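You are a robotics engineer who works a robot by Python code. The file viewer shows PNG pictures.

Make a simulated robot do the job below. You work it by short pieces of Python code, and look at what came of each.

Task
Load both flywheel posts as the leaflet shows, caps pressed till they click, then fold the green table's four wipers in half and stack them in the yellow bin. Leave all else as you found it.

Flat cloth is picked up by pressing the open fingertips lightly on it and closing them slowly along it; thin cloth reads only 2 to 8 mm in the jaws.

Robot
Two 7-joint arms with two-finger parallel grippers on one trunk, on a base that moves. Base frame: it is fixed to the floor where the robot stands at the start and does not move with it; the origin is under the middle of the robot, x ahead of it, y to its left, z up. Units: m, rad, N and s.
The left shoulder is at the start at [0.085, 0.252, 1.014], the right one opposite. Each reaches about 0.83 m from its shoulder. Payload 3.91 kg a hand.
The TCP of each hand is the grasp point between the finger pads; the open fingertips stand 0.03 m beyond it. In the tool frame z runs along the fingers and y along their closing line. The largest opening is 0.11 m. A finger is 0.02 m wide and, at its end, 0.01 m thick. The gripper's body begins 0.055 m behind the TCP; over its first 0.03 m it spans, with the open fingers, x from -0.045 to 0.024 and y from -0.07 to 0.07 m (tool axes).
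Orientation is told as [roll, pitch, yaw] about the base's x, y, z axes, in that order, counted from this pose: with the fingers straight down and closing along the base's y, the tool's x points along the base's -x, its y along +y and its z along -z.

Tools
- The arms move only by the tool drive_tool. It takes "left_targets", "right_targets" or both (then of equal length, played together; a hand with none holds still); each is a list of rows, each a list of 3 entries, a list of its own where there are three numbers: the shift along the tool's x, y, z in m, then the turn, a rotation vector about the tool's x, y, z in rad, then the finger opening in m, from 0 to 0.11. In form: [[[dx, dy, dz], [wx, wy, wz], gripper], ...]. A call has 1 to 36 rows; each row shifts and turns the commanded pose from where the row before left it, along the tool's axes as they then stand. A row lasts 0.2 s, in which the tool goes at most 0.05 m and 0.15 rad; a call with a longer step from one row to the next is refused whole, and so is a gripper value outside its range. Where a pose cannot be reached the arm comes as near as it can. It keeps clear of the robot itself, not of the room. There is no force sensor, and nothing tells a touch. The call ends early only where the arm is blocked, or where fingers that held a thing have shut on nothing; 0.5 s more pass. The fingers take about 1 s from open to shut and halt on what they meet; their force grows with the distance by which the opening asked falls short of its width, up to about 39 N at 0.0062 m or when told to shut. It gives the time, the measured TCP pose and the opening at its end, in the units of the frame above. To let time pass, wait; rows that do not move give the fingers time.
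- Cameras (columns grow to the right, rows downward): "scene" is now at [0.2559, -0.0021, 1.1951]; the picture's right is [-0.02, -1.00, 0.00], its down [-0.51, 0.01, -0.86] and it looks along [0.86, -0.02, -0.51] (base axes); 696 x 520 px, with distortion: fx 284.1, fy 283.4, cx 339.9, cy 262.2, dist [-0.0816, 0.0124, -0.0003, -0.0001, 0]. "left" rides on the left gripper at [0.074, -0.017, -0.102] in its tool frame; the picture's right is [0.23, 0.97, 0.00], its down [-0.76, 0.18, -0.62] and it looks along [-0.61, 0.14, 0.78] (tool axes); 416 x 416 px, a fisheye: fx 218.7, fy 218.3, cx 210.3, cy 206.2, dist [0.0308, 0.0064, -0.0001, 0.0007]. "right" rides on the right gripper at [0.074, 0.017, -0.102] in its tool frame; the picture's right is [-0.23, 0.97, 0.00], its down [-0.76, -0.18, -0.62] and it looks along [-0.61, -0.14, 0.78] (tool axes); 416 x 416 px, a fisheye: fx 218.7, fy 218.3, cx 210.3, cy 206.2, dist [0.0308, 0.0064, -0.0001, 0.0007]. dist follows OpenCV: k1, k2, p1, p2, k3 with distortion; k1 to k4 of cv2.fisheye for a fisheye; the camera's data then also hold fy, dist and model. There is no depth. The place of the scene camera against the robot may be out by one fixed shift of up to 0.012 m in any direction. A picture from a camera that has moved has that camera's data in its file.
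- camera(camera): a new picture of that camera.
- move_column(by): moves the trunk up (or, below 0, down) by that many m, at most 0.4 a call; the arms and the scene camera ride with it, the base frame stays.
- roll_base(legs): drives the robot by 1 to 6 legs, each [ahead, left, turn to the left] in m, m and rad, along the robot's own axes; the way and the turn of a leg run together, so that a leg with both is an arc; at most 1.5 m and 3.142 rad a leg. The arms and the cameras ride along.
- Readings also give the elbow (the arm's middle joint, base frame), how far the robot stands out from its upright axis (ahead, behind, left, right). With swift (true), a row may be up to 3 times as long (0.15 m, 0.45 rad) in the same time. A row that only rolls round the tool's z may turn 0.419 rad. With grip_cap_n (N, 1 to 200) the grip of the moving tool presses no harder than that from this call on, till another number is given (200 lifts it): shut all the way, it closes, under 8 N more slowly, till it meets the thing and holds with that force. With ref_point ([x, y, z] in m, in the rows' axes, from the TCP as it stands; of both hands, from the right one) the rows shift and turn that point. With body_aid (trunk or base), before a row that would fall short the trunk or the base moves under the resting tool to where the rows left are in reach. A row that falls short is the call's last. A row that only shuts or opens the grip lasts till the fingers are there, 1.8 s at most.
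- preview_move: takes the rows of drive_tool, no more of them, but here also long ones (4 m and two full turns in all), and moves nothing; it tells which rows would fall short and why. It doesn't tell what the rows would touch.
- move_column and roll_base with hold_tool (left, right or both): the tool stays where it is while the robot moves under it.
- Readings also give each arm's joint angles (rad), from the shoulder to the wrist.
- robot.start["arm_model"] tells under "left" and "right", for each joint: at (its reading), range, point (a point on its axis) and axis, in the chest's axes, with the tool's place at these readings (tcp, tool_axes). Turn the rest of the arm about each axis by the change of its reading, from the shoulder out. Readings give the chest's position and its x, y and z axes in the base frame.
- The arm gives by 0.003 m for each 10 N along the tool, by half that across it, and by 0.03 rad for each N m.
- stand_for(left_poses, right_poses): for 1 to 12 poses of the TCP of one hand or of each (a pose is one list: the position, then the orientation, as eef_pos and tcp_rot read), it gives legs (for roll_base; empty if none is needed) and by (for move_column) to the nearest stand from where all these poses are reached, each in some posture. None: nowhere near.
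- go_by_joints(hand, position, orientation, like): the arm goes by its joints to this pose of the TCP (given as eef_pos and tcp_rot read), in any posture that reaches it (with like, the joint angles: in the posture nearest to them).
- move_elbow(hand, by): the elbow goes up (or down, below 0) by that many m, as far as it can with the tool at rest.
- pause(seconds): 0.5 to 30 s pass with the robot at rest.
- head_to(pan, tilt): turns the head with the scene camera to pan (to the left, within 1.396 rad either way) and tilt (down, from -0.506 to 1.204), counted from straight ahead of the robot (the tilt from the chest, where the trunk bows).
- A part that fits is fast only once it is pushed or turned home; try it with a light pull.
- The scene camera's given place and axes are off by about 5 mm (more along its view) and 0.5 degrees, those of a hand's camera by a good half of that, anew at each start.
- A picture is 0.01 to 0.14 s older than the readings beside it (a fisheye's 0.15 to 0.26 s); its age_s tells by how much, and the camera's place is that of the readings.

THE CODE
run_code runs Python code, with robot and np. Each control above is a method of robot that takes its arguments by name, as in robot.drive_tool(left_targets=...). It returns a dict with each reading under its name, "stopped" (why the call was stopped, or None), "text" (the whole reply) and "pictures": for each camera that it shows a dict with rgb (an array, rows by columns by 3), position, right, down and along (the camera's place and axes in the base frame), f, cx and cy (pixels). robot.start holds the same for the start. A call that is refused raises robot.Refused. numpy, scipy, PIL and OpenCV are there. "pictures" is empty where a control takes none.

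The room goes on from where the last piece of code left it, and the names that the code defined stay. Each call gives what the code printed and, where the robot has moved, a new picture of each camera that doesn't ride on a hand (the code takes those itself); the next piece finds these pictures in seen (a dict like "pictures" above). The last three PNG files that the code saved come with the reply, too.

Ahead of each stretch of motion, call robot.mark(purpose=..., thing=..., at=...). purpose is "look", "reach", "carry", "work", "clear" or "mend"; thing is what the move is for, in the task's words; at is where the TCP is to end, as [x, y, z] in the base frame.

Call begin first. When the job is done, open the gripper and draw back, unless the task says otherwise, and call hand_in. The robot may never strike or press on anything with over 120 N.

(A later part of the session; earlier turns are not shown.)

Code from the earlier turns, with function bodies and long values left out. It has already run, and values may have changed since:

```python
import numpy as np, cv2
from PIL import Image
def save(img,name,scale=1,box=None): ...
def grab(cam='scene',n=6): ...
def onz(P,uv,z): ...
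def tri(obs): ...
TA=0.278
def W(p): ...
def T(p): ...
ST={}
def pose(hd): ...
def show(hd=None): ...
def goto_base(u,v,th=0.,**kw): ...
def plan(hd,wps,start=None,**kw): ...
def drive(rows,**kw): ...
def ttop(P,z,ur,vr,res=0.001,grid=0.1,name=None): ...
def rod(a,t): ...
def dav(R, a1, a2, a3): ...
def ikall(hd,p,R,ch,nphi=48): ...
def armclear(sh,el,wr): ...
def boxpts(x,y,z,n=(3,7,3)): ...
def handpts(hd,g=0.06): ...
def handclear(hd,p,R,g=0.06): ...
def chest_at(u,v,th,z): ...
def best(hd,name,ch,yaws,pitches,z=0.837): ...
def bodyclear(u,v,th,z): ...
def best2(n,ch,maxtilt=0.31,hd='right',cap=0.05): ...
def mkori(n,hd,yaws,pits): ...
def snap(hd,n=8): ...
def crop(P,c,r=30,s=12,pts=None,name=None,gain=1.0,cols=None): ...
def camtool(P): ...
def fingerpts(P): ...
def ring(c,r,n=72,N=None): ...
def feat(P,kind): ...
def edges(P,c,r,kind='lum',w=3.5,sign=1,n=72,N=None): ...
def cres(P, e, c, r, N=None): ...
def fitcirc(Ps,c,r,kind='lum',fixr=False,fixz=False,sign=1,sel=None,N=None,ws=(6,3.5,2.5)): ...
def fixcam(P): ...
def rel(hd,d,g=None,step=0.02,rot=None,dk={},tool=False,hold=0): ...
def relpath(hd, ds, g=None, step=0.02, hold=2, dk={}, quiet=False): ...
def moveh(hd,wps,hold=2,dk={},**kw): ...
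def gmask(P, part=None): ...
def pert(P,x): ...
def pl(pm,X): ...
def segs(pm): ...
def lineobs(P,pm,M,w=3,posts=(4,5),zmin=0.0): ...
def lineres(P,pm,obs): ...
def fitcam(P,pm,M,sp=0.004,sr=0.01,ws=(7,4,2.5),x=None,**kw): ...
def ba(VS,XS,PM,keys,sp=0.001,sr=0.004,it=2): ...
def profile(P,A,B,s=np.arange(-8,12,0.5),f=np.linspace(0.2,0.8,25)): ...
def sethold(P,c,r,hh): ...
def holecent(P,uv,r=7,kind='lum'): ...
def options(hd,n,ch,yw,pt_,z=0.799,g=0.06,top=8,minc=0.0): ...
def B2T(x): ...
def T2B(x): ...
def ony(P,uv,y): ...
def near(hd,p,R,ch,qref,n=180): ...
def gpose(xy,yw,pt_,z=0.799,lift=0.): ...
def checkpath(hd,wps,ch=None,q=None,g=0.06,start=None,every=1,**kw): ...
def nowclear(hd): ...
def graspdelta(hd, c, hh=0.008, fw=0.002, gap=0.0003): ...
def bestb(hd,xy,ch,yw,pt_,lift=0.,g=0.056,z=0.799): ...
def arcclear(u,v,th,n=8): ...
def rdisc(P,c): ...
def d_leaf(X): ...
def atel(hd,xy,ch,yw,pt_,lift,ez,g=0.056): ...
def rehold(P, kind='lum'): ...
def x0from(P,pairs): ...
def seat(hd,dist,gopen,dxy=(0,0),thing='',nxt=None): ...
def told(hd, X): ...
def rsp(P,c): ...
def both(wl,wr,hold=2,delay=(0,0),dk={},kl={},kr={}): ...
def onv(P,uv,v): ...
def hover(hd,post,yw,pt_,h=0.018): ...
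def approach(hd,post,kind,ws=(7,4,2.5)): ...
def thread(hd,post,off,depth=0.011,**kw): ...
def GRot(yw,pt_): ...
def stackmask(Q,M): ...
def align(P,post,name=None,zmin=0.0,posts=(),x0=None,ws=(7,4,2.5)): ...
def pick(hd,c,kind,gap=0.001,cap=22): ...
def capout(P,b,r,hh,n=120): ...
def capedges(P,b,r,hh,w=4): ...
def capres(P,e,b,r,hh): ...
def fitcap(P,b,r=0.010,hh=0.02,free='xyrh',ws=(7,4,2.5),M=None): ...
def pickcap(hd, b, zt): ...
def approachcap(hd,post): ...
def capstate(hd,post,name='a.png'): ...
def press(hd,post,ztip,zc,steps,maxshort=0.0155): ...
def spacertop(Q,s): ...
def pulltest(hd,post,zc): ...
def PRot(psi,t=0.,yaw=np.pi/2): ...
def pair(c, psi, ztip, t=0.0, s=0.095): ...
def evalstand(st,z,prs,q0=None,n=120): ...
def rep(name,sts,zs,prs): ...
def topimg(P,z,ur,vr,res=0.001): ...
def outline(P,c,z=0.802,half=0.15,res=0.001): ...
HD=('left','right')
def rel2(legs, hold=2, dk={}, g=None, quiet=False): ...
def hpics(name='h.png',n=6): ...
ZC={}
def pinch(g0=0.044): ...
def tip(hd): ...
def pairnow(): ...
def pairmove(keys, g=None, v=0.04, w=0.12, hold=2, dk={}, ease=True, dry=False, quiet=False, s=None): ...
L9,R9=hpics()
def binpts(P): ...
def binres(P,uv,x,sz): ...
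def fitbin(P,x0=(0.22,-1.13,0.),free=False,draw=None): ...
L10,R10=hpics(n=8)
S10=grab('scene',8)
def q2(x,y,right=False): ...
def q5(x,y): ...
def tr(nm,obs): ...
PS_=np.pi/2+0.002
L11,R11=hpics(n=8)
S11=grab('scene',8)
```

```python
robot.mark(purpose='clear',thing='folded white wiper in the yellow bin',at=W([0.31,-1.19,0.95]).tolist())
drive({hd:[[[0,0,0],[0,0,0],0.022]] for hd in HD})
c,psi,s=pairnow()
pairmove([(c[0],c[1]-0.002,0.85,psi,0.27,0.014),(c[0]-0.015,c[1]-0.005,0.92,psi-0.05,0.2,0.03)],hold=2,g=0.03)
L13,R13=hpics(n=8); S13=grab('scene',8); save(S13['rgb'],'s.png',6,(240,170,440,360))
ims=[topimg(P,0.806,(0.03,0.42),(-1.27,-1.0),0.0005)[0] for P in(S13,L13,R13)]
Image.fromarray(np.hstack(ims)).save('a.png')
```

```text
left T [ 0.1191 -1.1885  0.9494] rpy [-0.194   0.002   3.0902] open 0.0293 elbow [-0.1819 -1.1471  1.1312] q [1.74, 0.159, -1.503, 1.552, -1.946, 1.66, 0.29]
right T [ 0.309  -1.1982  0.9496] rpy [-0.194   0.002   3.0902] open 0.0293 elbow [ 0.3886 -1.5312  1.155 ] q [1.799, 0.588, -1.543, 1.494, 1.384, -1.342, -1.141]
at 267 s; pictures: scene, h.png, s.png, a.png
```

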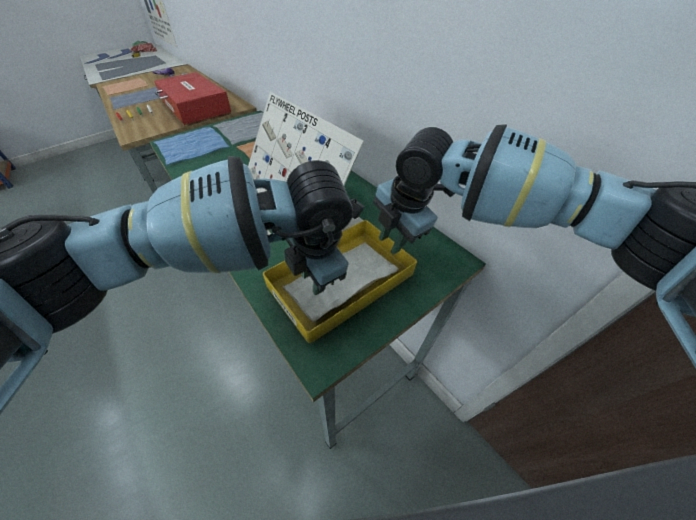

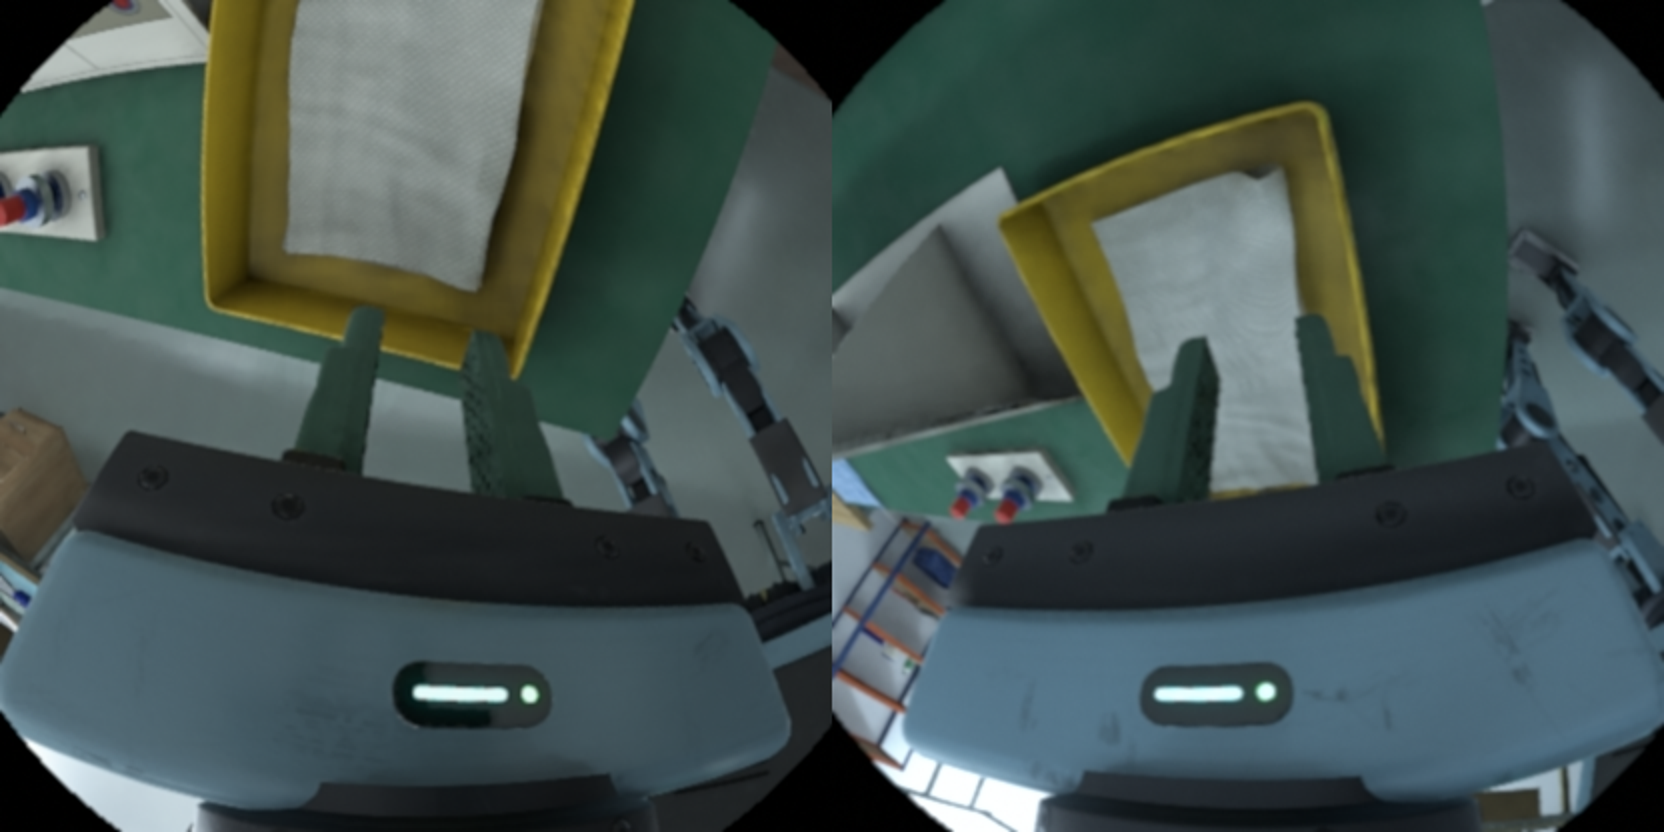

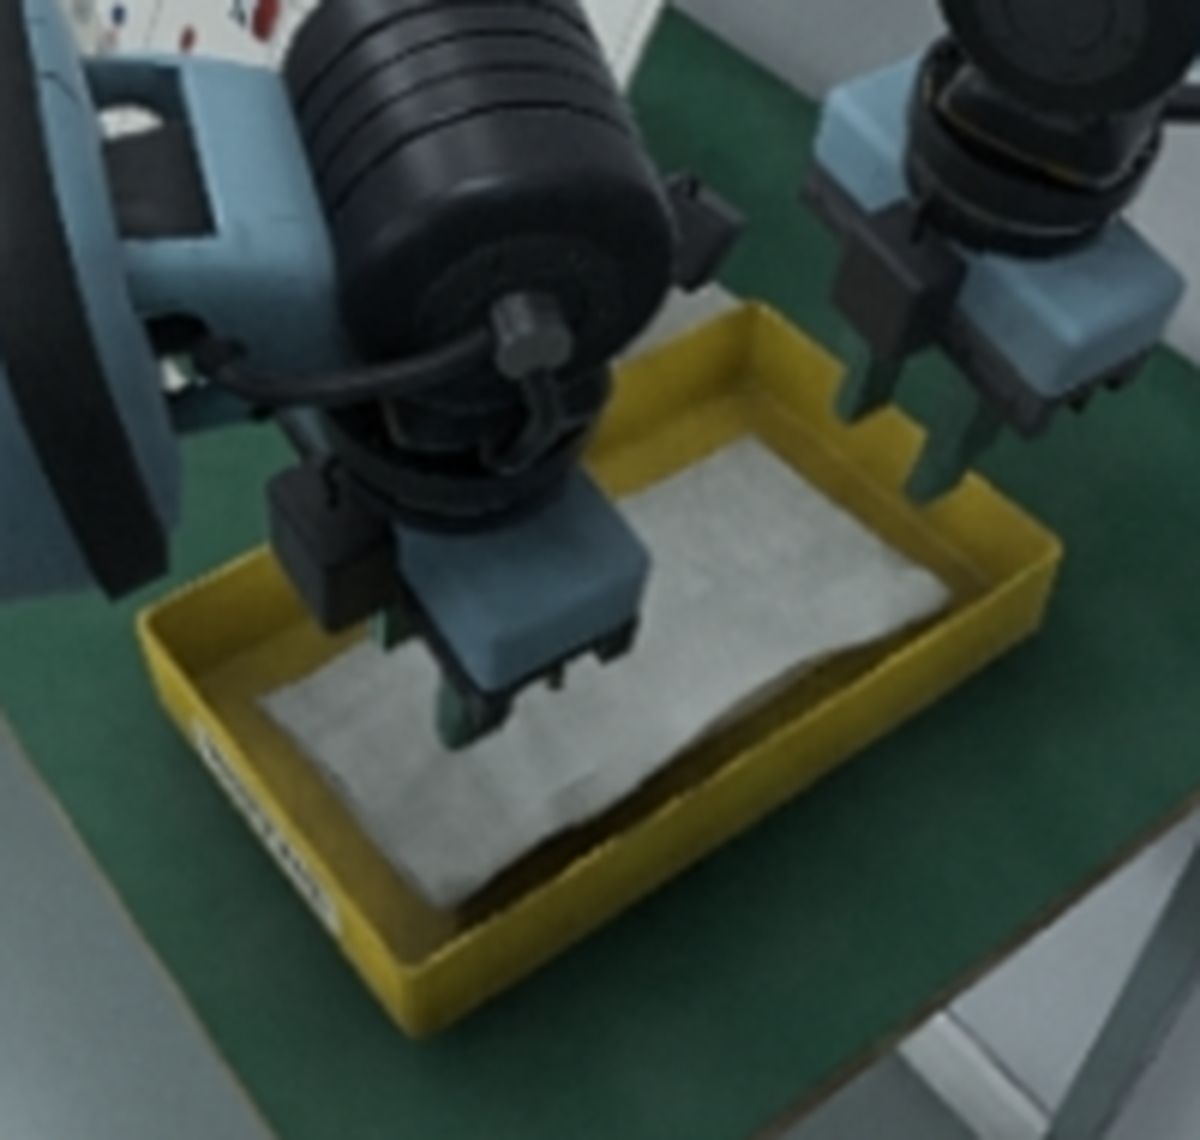

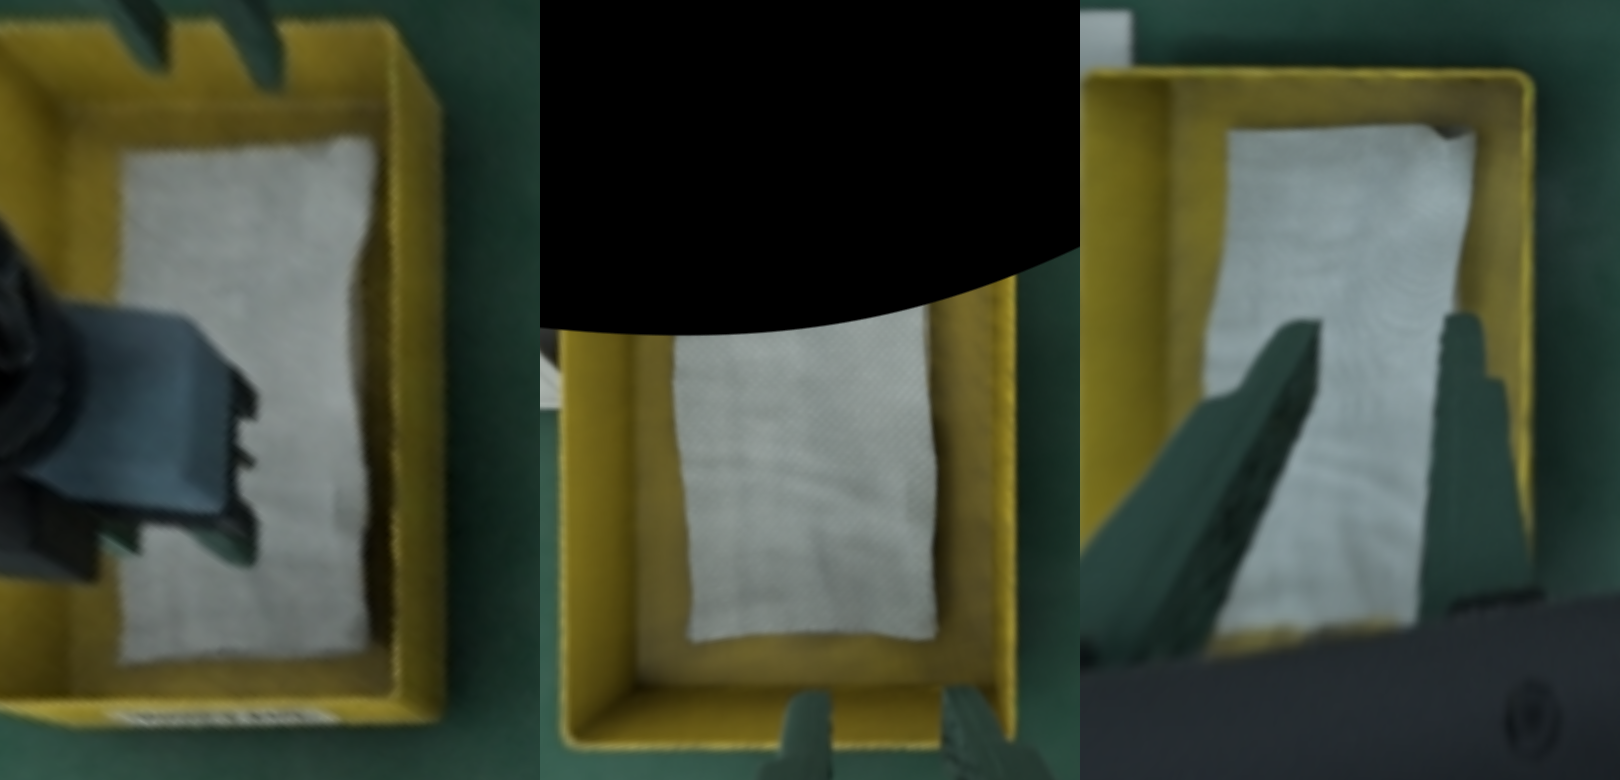

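```python
def basenow():
    b=ST['robot x, y, heading']; return np.r_[T([b[0],b[1],0])[:2],b[2]-TA]
def relc(a,l):
    b=basenow(); return b[0]+a*np.cos(b[2])-l*np.sin(b[2]),b[1]+a*np.sin(b[2])+l*np.cos(b[2])
robot.mark(purpose='reach',thing='blue wiper',at=W([0.145,-0.26,0.83]).tolist())
cu,cv=relc(0.445,0.05)
pairmove([(cu,cv,0.93,basenow()[2],0.0,0.04)],g=0.044,hold=0)
arcclear(-0.30,-0.215,0.0)
```

```text
left T [-0.0376 -1.156   0.9609] rpy [ 0.002 -0.     2.604] open 0.0433 elbow [-0.3429 -1.1105  1.1359] q [1.719, 0.658, -1.44, 1.948, -1.726, 1.632, -0.295]
right T [ 0.1264 -1.2537  0.9597] rpy [-0.003 -0.004  2.605] open 0.0433 elbow [ 0.3447 -1.473   1.1491] q [1.796, 0.368, -1.538, 1.792, 1.442, -1.58, -0.154]
[-0.24 -1.46] 0.9 [0.21 0.11] [-0.08 -1.02  0.96] 0.288 0.379 [ 0.07 -1.14  0.96] 0.184 0.247
[-0.32 -1.29] 0.77 [0.17 0.09] [-0.1  -0.88  0.96] 0.307 0.398 [ 0.03 -1.01  0.96] 0.188 0.227
[-0.37 -1.12] 0.65 [0.21 0.18] [-0.1  -0.73  0.96] 0.309 0.401 [ 0.01 -0.88  0.96] 0.206 0.232
[-0.4  -0.93] 0.52 [0.26 0.31] [-0.09 -0.59  0.96] 0.294 0.389 [ 0.   -0.75  0.96] 0.21 0.229
[-0.41 -0.75] 0.39 [0.29 0.45] [-0.06 -0.45  0.96] 0.3 0.385 [ 0.02 -0.63  0.96] 0.2 0.251
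[-0.4  -0.57] 0.26 [0.3  0.59] [-0.01 -0.31  0.96] 0.323 0.411 [ 0.04 -0.5   0.96] 0.199 0.253
[-0.36 -0.39] 0.13 [0.28 0.73] [ 0.06 -0.19  0.96] 0.378 0.46 [ 0.09 -0.38  0.96] 0.247 0.244
[-0.3  -0.22] 0.0 [0.24 0.87] [ 0.14 -0.07  0.96] 0.352 0.377 [ 0.14 -0.26  0.96] 0.294 0.244
at 269 s; pictures: scene
```

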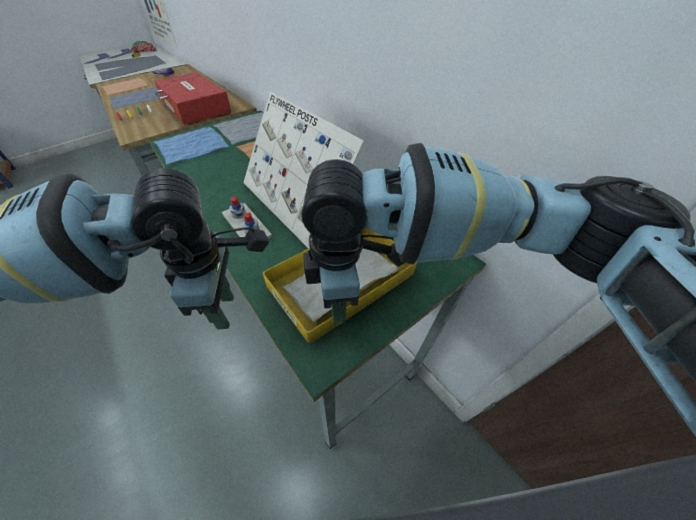

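```python
goto_base(-0.30,-0.215,0.0); show()
def meas(c,n=8):
    L,R=hpics(n=n); ims=[]; O={}
    for nm,P in(('left',L),('right',R)):
        o,im=outline(P,c); ims.append(im); O[nm]=o; print(nm,'tip',tip(nm))
        for k in o: print('  ',k,np.round(o[k],3),round(np.nanmedian(o[k]),4) if np.isfinite(o[k]).any() else '')
        print('   mid u',np.round((o['back']+o['front'])/2,3),'len',np.round(np.nanmedian(o['back']-o['front']),4))
    Image.fromarray(np.hstack(ims)).resize((1200,600)).save('a.png'); return L,R,O
L14,R14,O=meas((0.145,-0.165))
S14=grab('scene',8); ttop(S14,0.801,(-0.15,0.6),(-0.7,0.3),res=0.001,grid=0.05,name='b.png')
```

```text
stopped None
base [-0.3363 -0.1894  0.    ] 0.02699999999999997 chest [-0.3095 -0.1858  1.1992] [ 0.8925  0.2811 -0.3528] [-0.45, 0.065] [0.5, 0.28, 0.5, 0.39]
left T [ 0.0987 -0.0276  0.9605] rpy [0.002 0.    1.602] open 0.0433 elbow [-0.0267  0.2531  1.136 ] q [1.719, 0.656, -1.44, 1.948, -1.726, 1.634, -0.291]
right T [ 0.1047 -0.2185  0.9595] rpy [-0.002 -0.003  1.603] open 0.0433 elbow [ 0.0363 -0.521   1.1488] q [1.794, 0.37, -1.538, 1.792, 1.442, -1.58, -0.157]
left tip [ 0.0986 -0.0277  0.9305]
   back [0.255 0.264 0.266 0.267 0.267   nan   nan   nan   nan   nan   nan   nan] 0.266
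   front [0.011 0.014 0.017 0.017 0.016 0.016 0.015 0.015 0.011   nan   nan   nan] 0.015
   left [-0.055 -0.057 -0.058 -0.058 -0.057 -0.055 -0.054 -0.052 -0.052 -0.052 -0.051 -0.05 ] -0.0545
   right [nan nan nan nan nan nan nan nan nan nan nan nan] 
   mid u [0.133 0.139 0.141 0.142 0.141   nan   nan   nan   nan   nan   nan   nan] len 0.25
right tip [ 0.1048 -0.2184  0.9295]
   back [0.267 0.251 0.275 0.275 0.274 0.274 0.275 0.274 0.271 0.27  0.266 0.264] 0.2725
   front [0.016 0.024 0.032 0.036 0.024 0.023 0.022 0.022 0.022 0.023 0.021 0.017] 0.0225
   left [-0.036 -0.053    nan -0.048 -0.056 -0.056 -0.052 -0.052 -0.052 -0.05  -0.037 -0.042] -0.052
   right [-0.307 -0.307 -0.308 -0.309 -0.309 -0.31  -0.308 -0.306 -0.303 -0.3   -0.299 -0.298] -0.307
   mid u [0.141 0.137 0.153 0.155 0.149 0.148 0.148 0.148 0.146 0.146 0.143 0.14 ] len 0.248
at 281 s; pictures: scene, h.png, a.png, b.png
```

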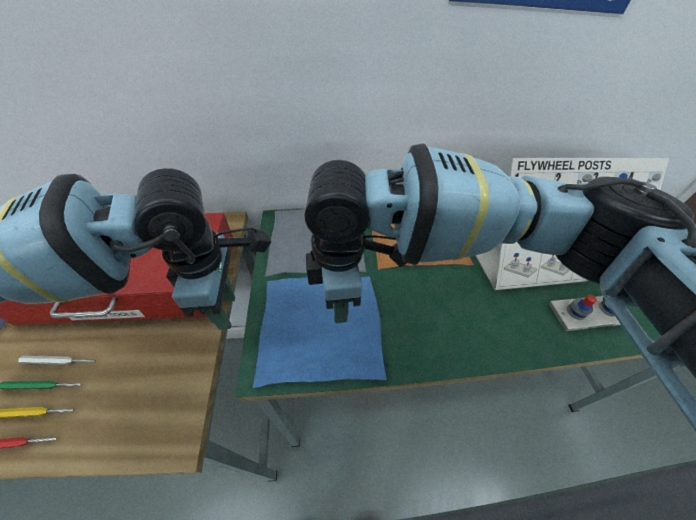

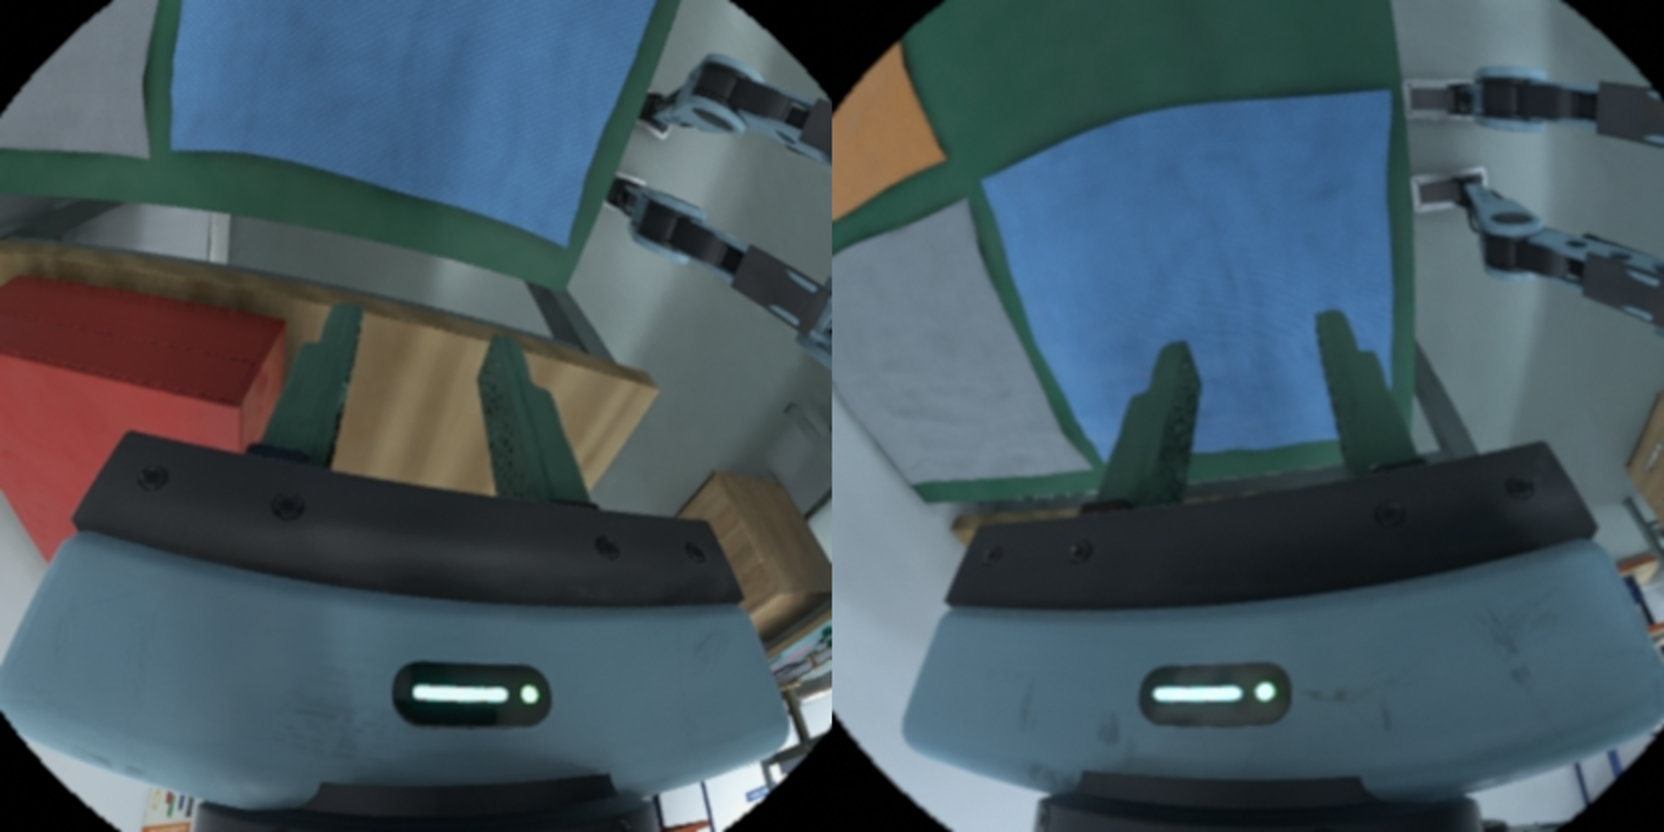

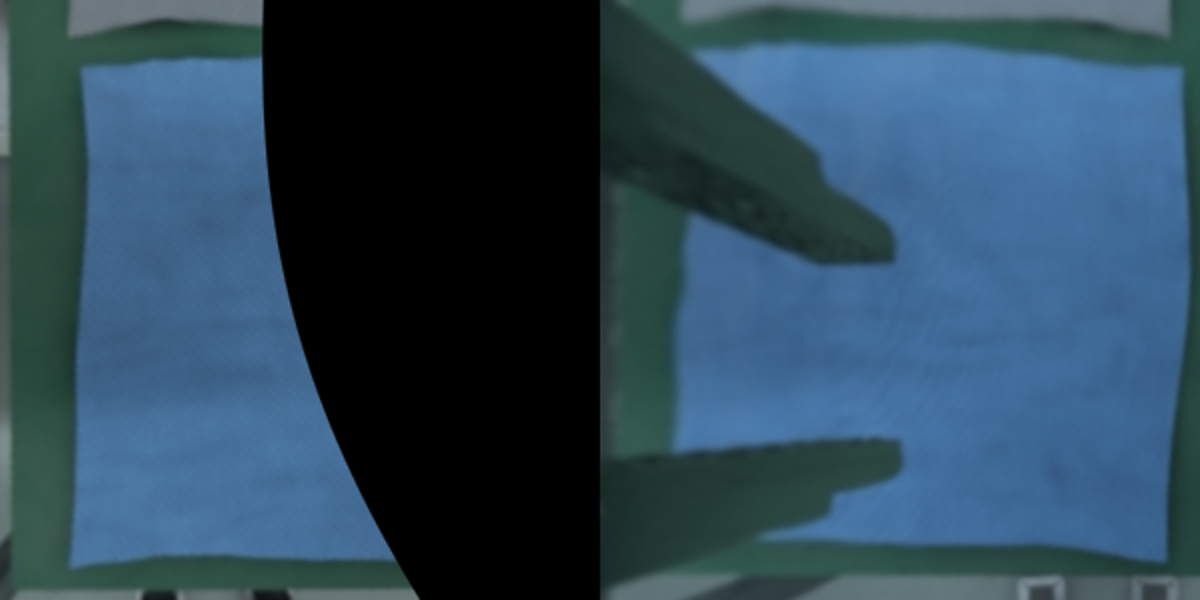

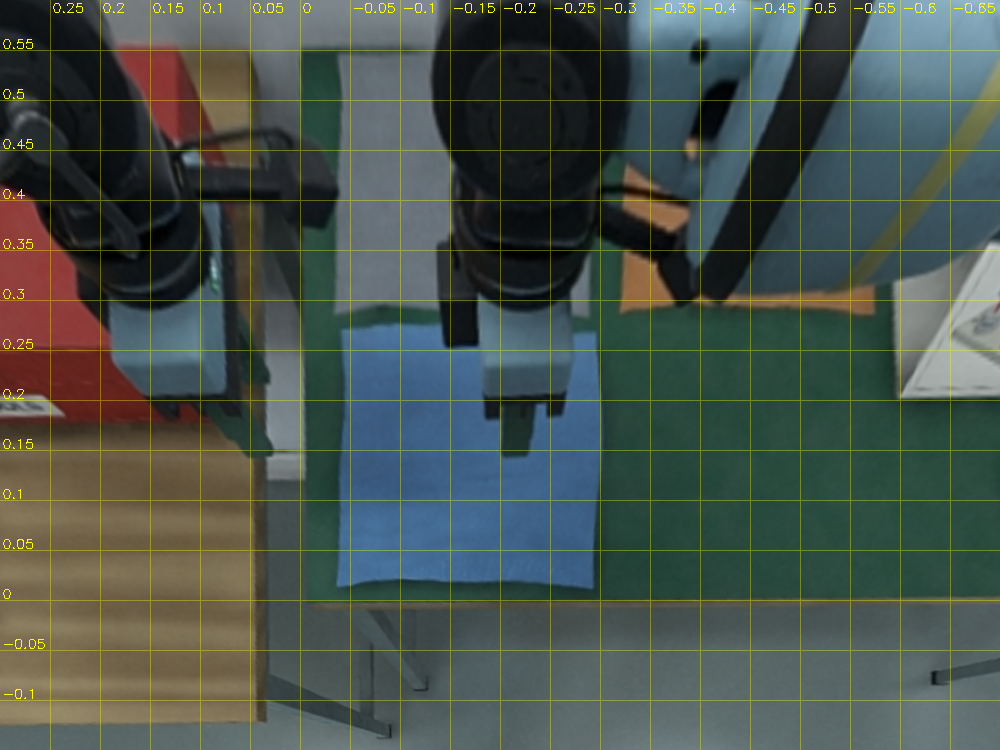

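```python
def land(tg,psi=0.,R=None,g=0.044,via=None):
    R=R or {hd:PRot(psi) for hd in HD}; w={}
    for hd in HD:
        w[hd]=([(W(via[hd]),R[hd],g,0.035)] if via else [])+[(W(np.array(tg[hd])+[0,0,0.03]),R[hd],g,0.03),(W(np.array(tg[hd])+[0,0,0.008]),R[hd],g,0.014),(W(tg[hd]),R[hd],g,0.004)]
    n=max(len(plan(hd,w[hd])) for hd in HD)
    both(w['left'],w['right'],hold=1,kl=dict(n=n),kr=dict(n=n))
    for hd in HD: ZC[hd]=tg[hd][2]
    sh={hd:pose(hd)[0][2]-ZC[hd] for hd in HD}; print('short mm',{k:round(v*1e3,1) for k,v in sh.items()}); return sh
def trim(target=0.002):
    sh={hd:pose(hd)[0][2]-ZC[hd] for hd in HD}; d={hd:(sh[hd]-target if not 0.0013<sh[hd]<0.0032 else 0.) for hd in HD}
    if any(d.values()):
        rel2([([0,0,d['left']],[0,0,d['right']],0.003)],hold=1,quiet=True)
        for hd in HD: ZC[hd]+=d[hd]
    sh={hd:pose(hd)[0][2]-ZC[hd] for hd in HD}; print('short mm',{k:round(v*1e3,1) for k,v in sh.items()}); return sh
sh=land({'left':[0.140,-0.087,0.8283],'right':[0.1435,-0.277,0.827]},psi=0.012)
L15,R15,O=meas((0.145,-0.18),6)
```

```text
left T [ 0.1403 -0.0879  0.8305] rpy [-0.003  0.     1.586] open 0.0433 elbow [-0.0072  0.1789  1.0729] q [1.543, 0.408, -1.559, 1.573, -1.932, 1.431, -0.396]
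right T [ 0.1433 -0.2772  0.8284] rpy [-0.003  0.     1.587] open 0.0429 elbow [ 0.0142 -0.5479  1.091 ] q [1.606, 0.452, -1.653, 1.604, 1.264, -1.361, -0.365]
short mm {'left': np.float64(2.2), 'right': np.float64(1.4)}
left tip [ 0.1404 -0.0879  0.8005]
   back [0.264 0.268 0.269 0.268 0.268 0.27    nan   nan   nan   nan   nan   nan] 0.268
   front [0.011 0.014 0.014 0.015 0.013 0.013 0.013 0.026   nan   nan   nan   nan] 0.0135
   left [-0.057 -0.056 -0.058 -0.057 -0.045 -0.056 -0.055 -0.074    nan -0.064 -0.051 -0.05 ] -0.056
   right [nan nan nan nan nan nan nan nan nan nan nan nan] 
   mid u [0.137 0.141 0.141 0.141 0.14  0.141   nan   nan   nan   nan   nan   nan] len 0.2545
right tip [ 0.1434 -0.2772  0.7984]
   back [  nan   nan   nan   nan   nan   nan   nan   nan 0.273 0.269 0.265 0.262] 0.267
   front [  nan   nan   nan   nan   nan   nan 0.009 0.02  0.022 0.022 0.019 0.014] 0.0195
   left [nan nan nan nan nan nan nan nan nan nan nan nan] 
   right [-0.312 -0.311 -0.311 -0.313 -0.285 -0.314 -0.313 -0.287 -0.307 -0.304 -0.302 -0.301] -0.309
   mid u [  nan   nan   nan   nan   nan   nan   nan   nan 0.147 0.145 0.142 0.138] len 0.2475
at 284 s; pictures: scene, h.png, a.png
```

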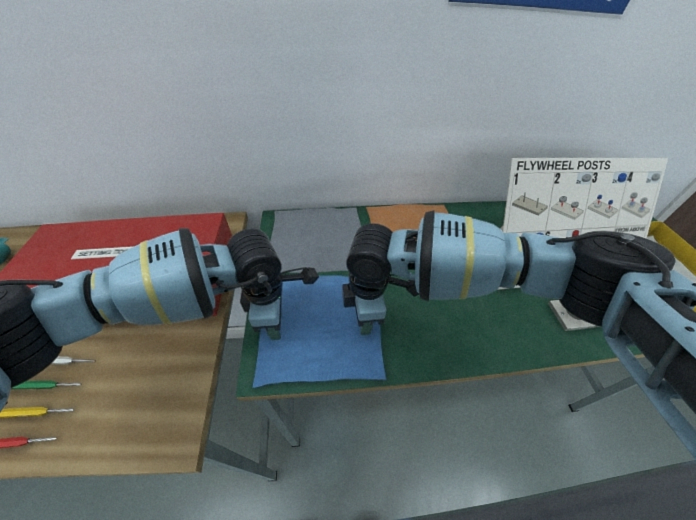

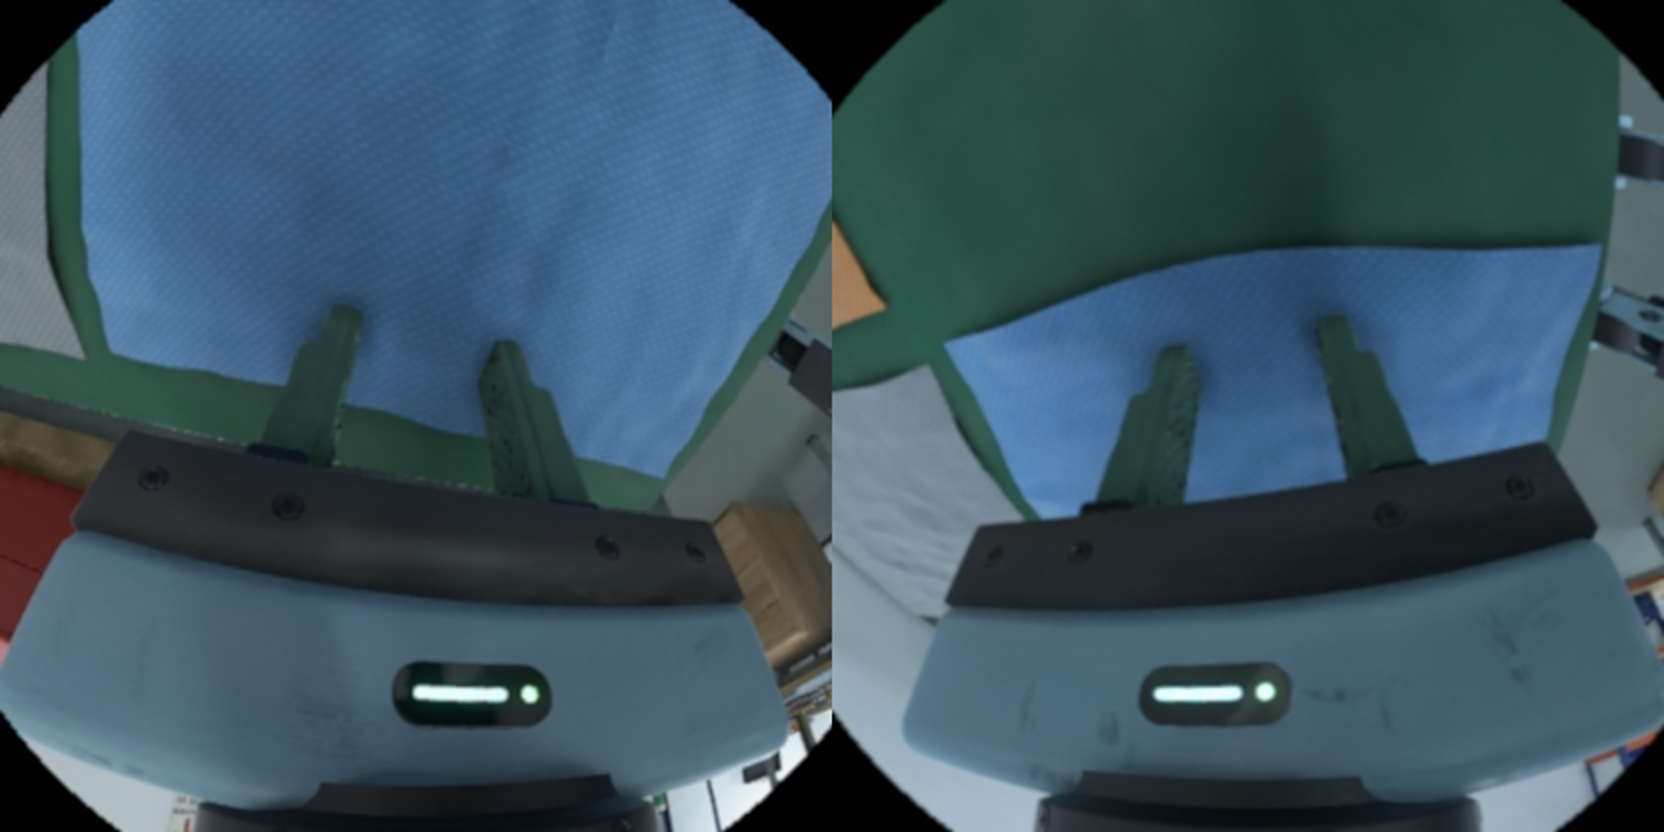

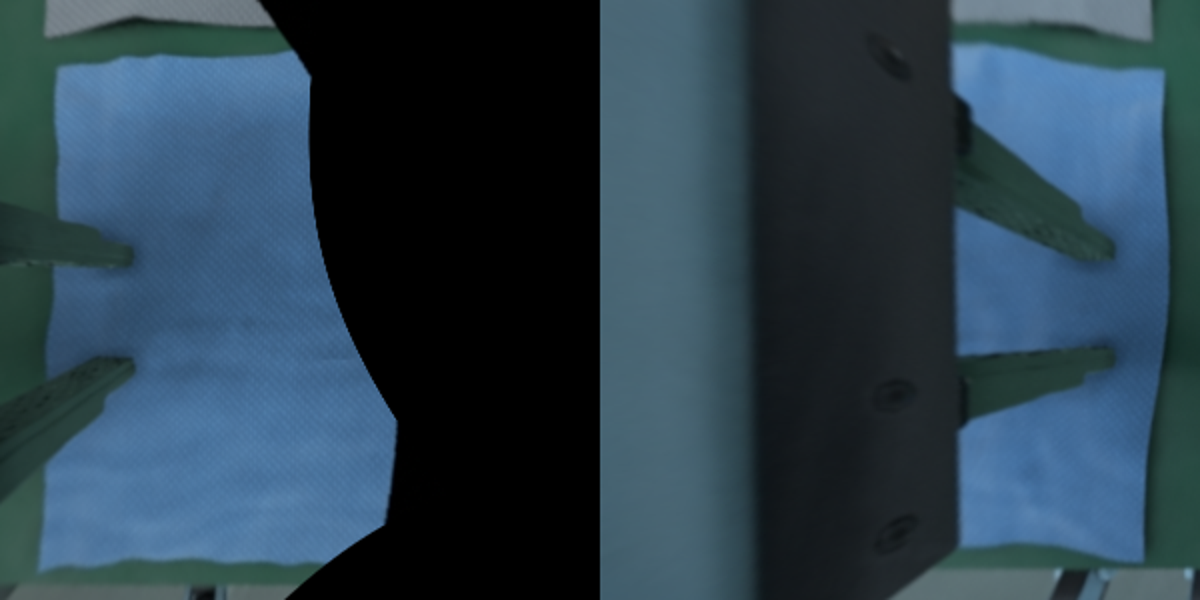

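```python
pinch()
L16,R16=hpics()
def halves(P,c,hd):
    im,us,vs=topimg(P,0.802,(c[0]-0.15,c[0]+0.15),(c[1]-0.15,c[1]+0.15)); return im
Image.fromarray(np.hstack([halves(L16,(0.142,-0.18),'left'),halves(R16,(0.142,-0.18),'right')])).resize((1200,600)).save('a.png')
```

```text
left T [ 0.1403 -0.0882  0.8305] rpy [-0.009  0.003  1.583] open 0.002 elbow [-0.0072  0.1789  1.0729] q [1.543, 0.41, -1.557, 1.578, -1.936, 1.428, -0.396]
right T [ 0.1429 -0.277   0.8283] rpy [-0.002 -0.002  1.583] open 0.002 elbow [ 0.014 -0.549  1.09 ] q [1.604, 0.454, -1.649, 1.606, 1.264, -1.361, -0.36]
at 287 s; pictures: scene, h.png, a.png
```

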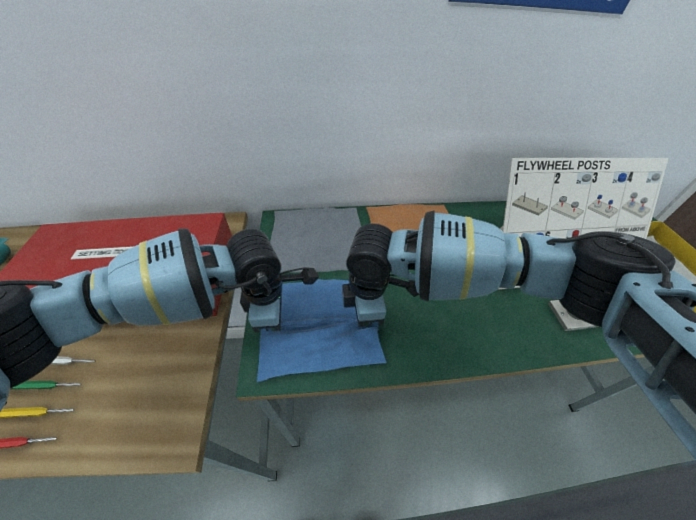

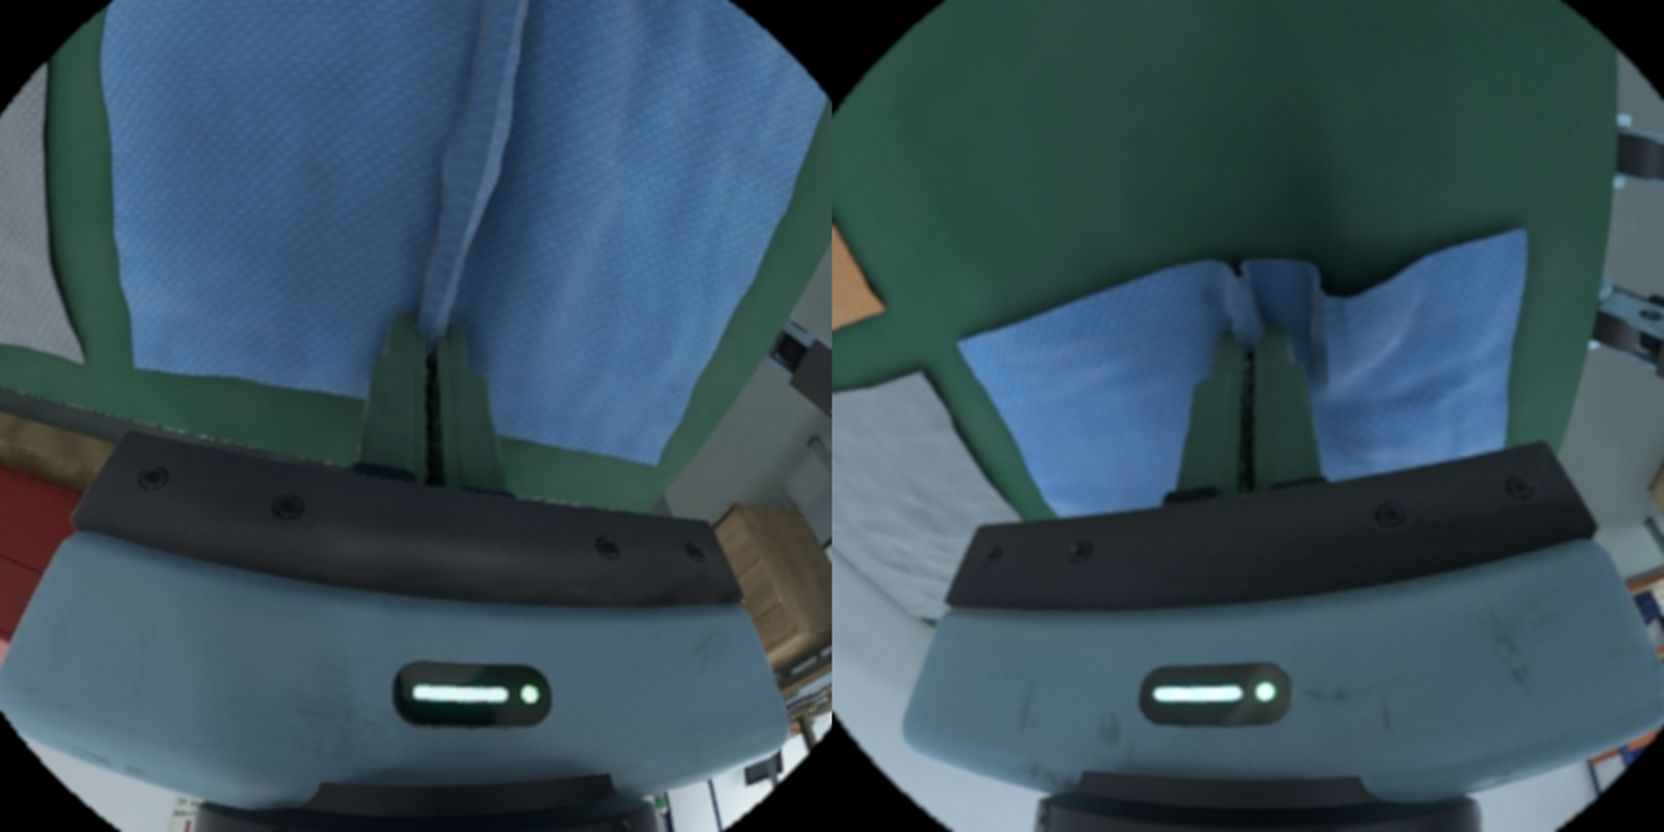

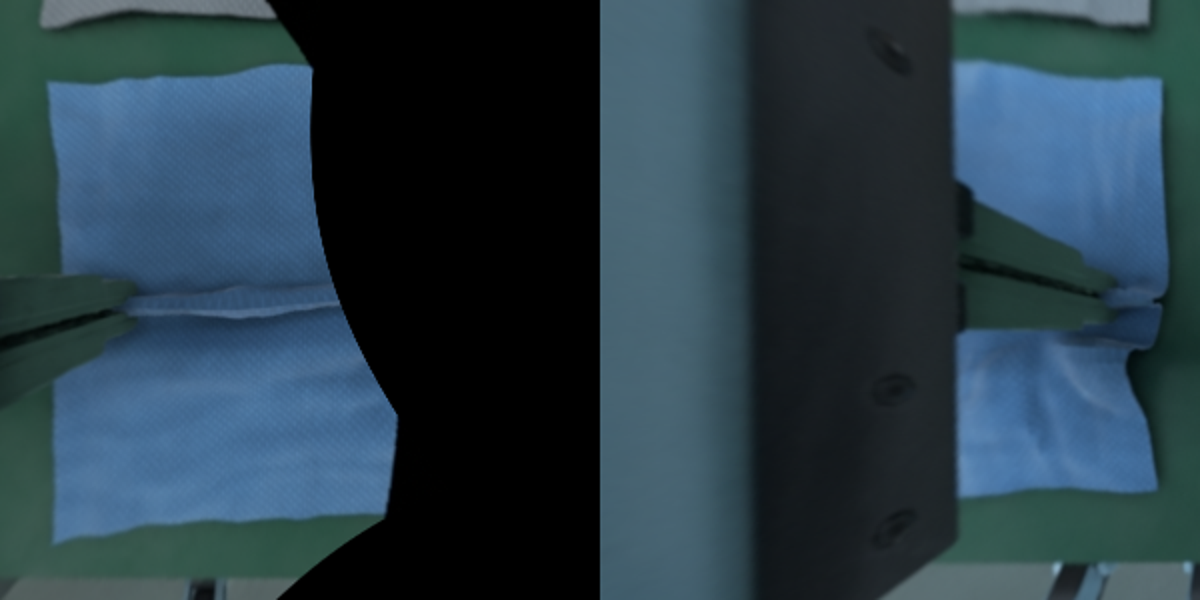

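```python
c,psi,s=pairnow(); print(c,psi,s)
cu,cv=relc(0.435,0.0)
robot.mark(purpose='work',thing='fold the blue wiper in half',at=W([cu,cv-0.095,1.03]).tolist())
pairmove([(c[0],c[1],0.83,psi,0,0.015),(c[0],c[1],0.94,psi,0,0.028),(cu,cv,1.0,basenow()[2],0.25,0.028)],hold=3)
L17,R17=hpics()
S17=grab('scene',8); save(S17['rgb'],'s.png',5,(190,150,430,380))
```

```text
[ 0.1417 -0.1826  0.7994] 0.012497330410238195 0.09436179647818636
left T [ 0.0897 -0.0837  1.0278] rpy [-0.242 -0.002  1.596] open 0.002 elbow [-0.0003  0.2174  1.1679] q [1.84, 0.531, -1.403, 2.089, -1.827, 1.707, -0.056]
right T [ 0.0941 -0.2728  1.0284] rpy [-0.244  0.002  1.596] open 0.002 elbow [ 0.0185 -0.5804  1.192 ] q [1.927, 0.557, -1.497, 2.1, 1.358, -1.628, -0.04]
at 292 s; pictures: scene, h.png, s.png
```

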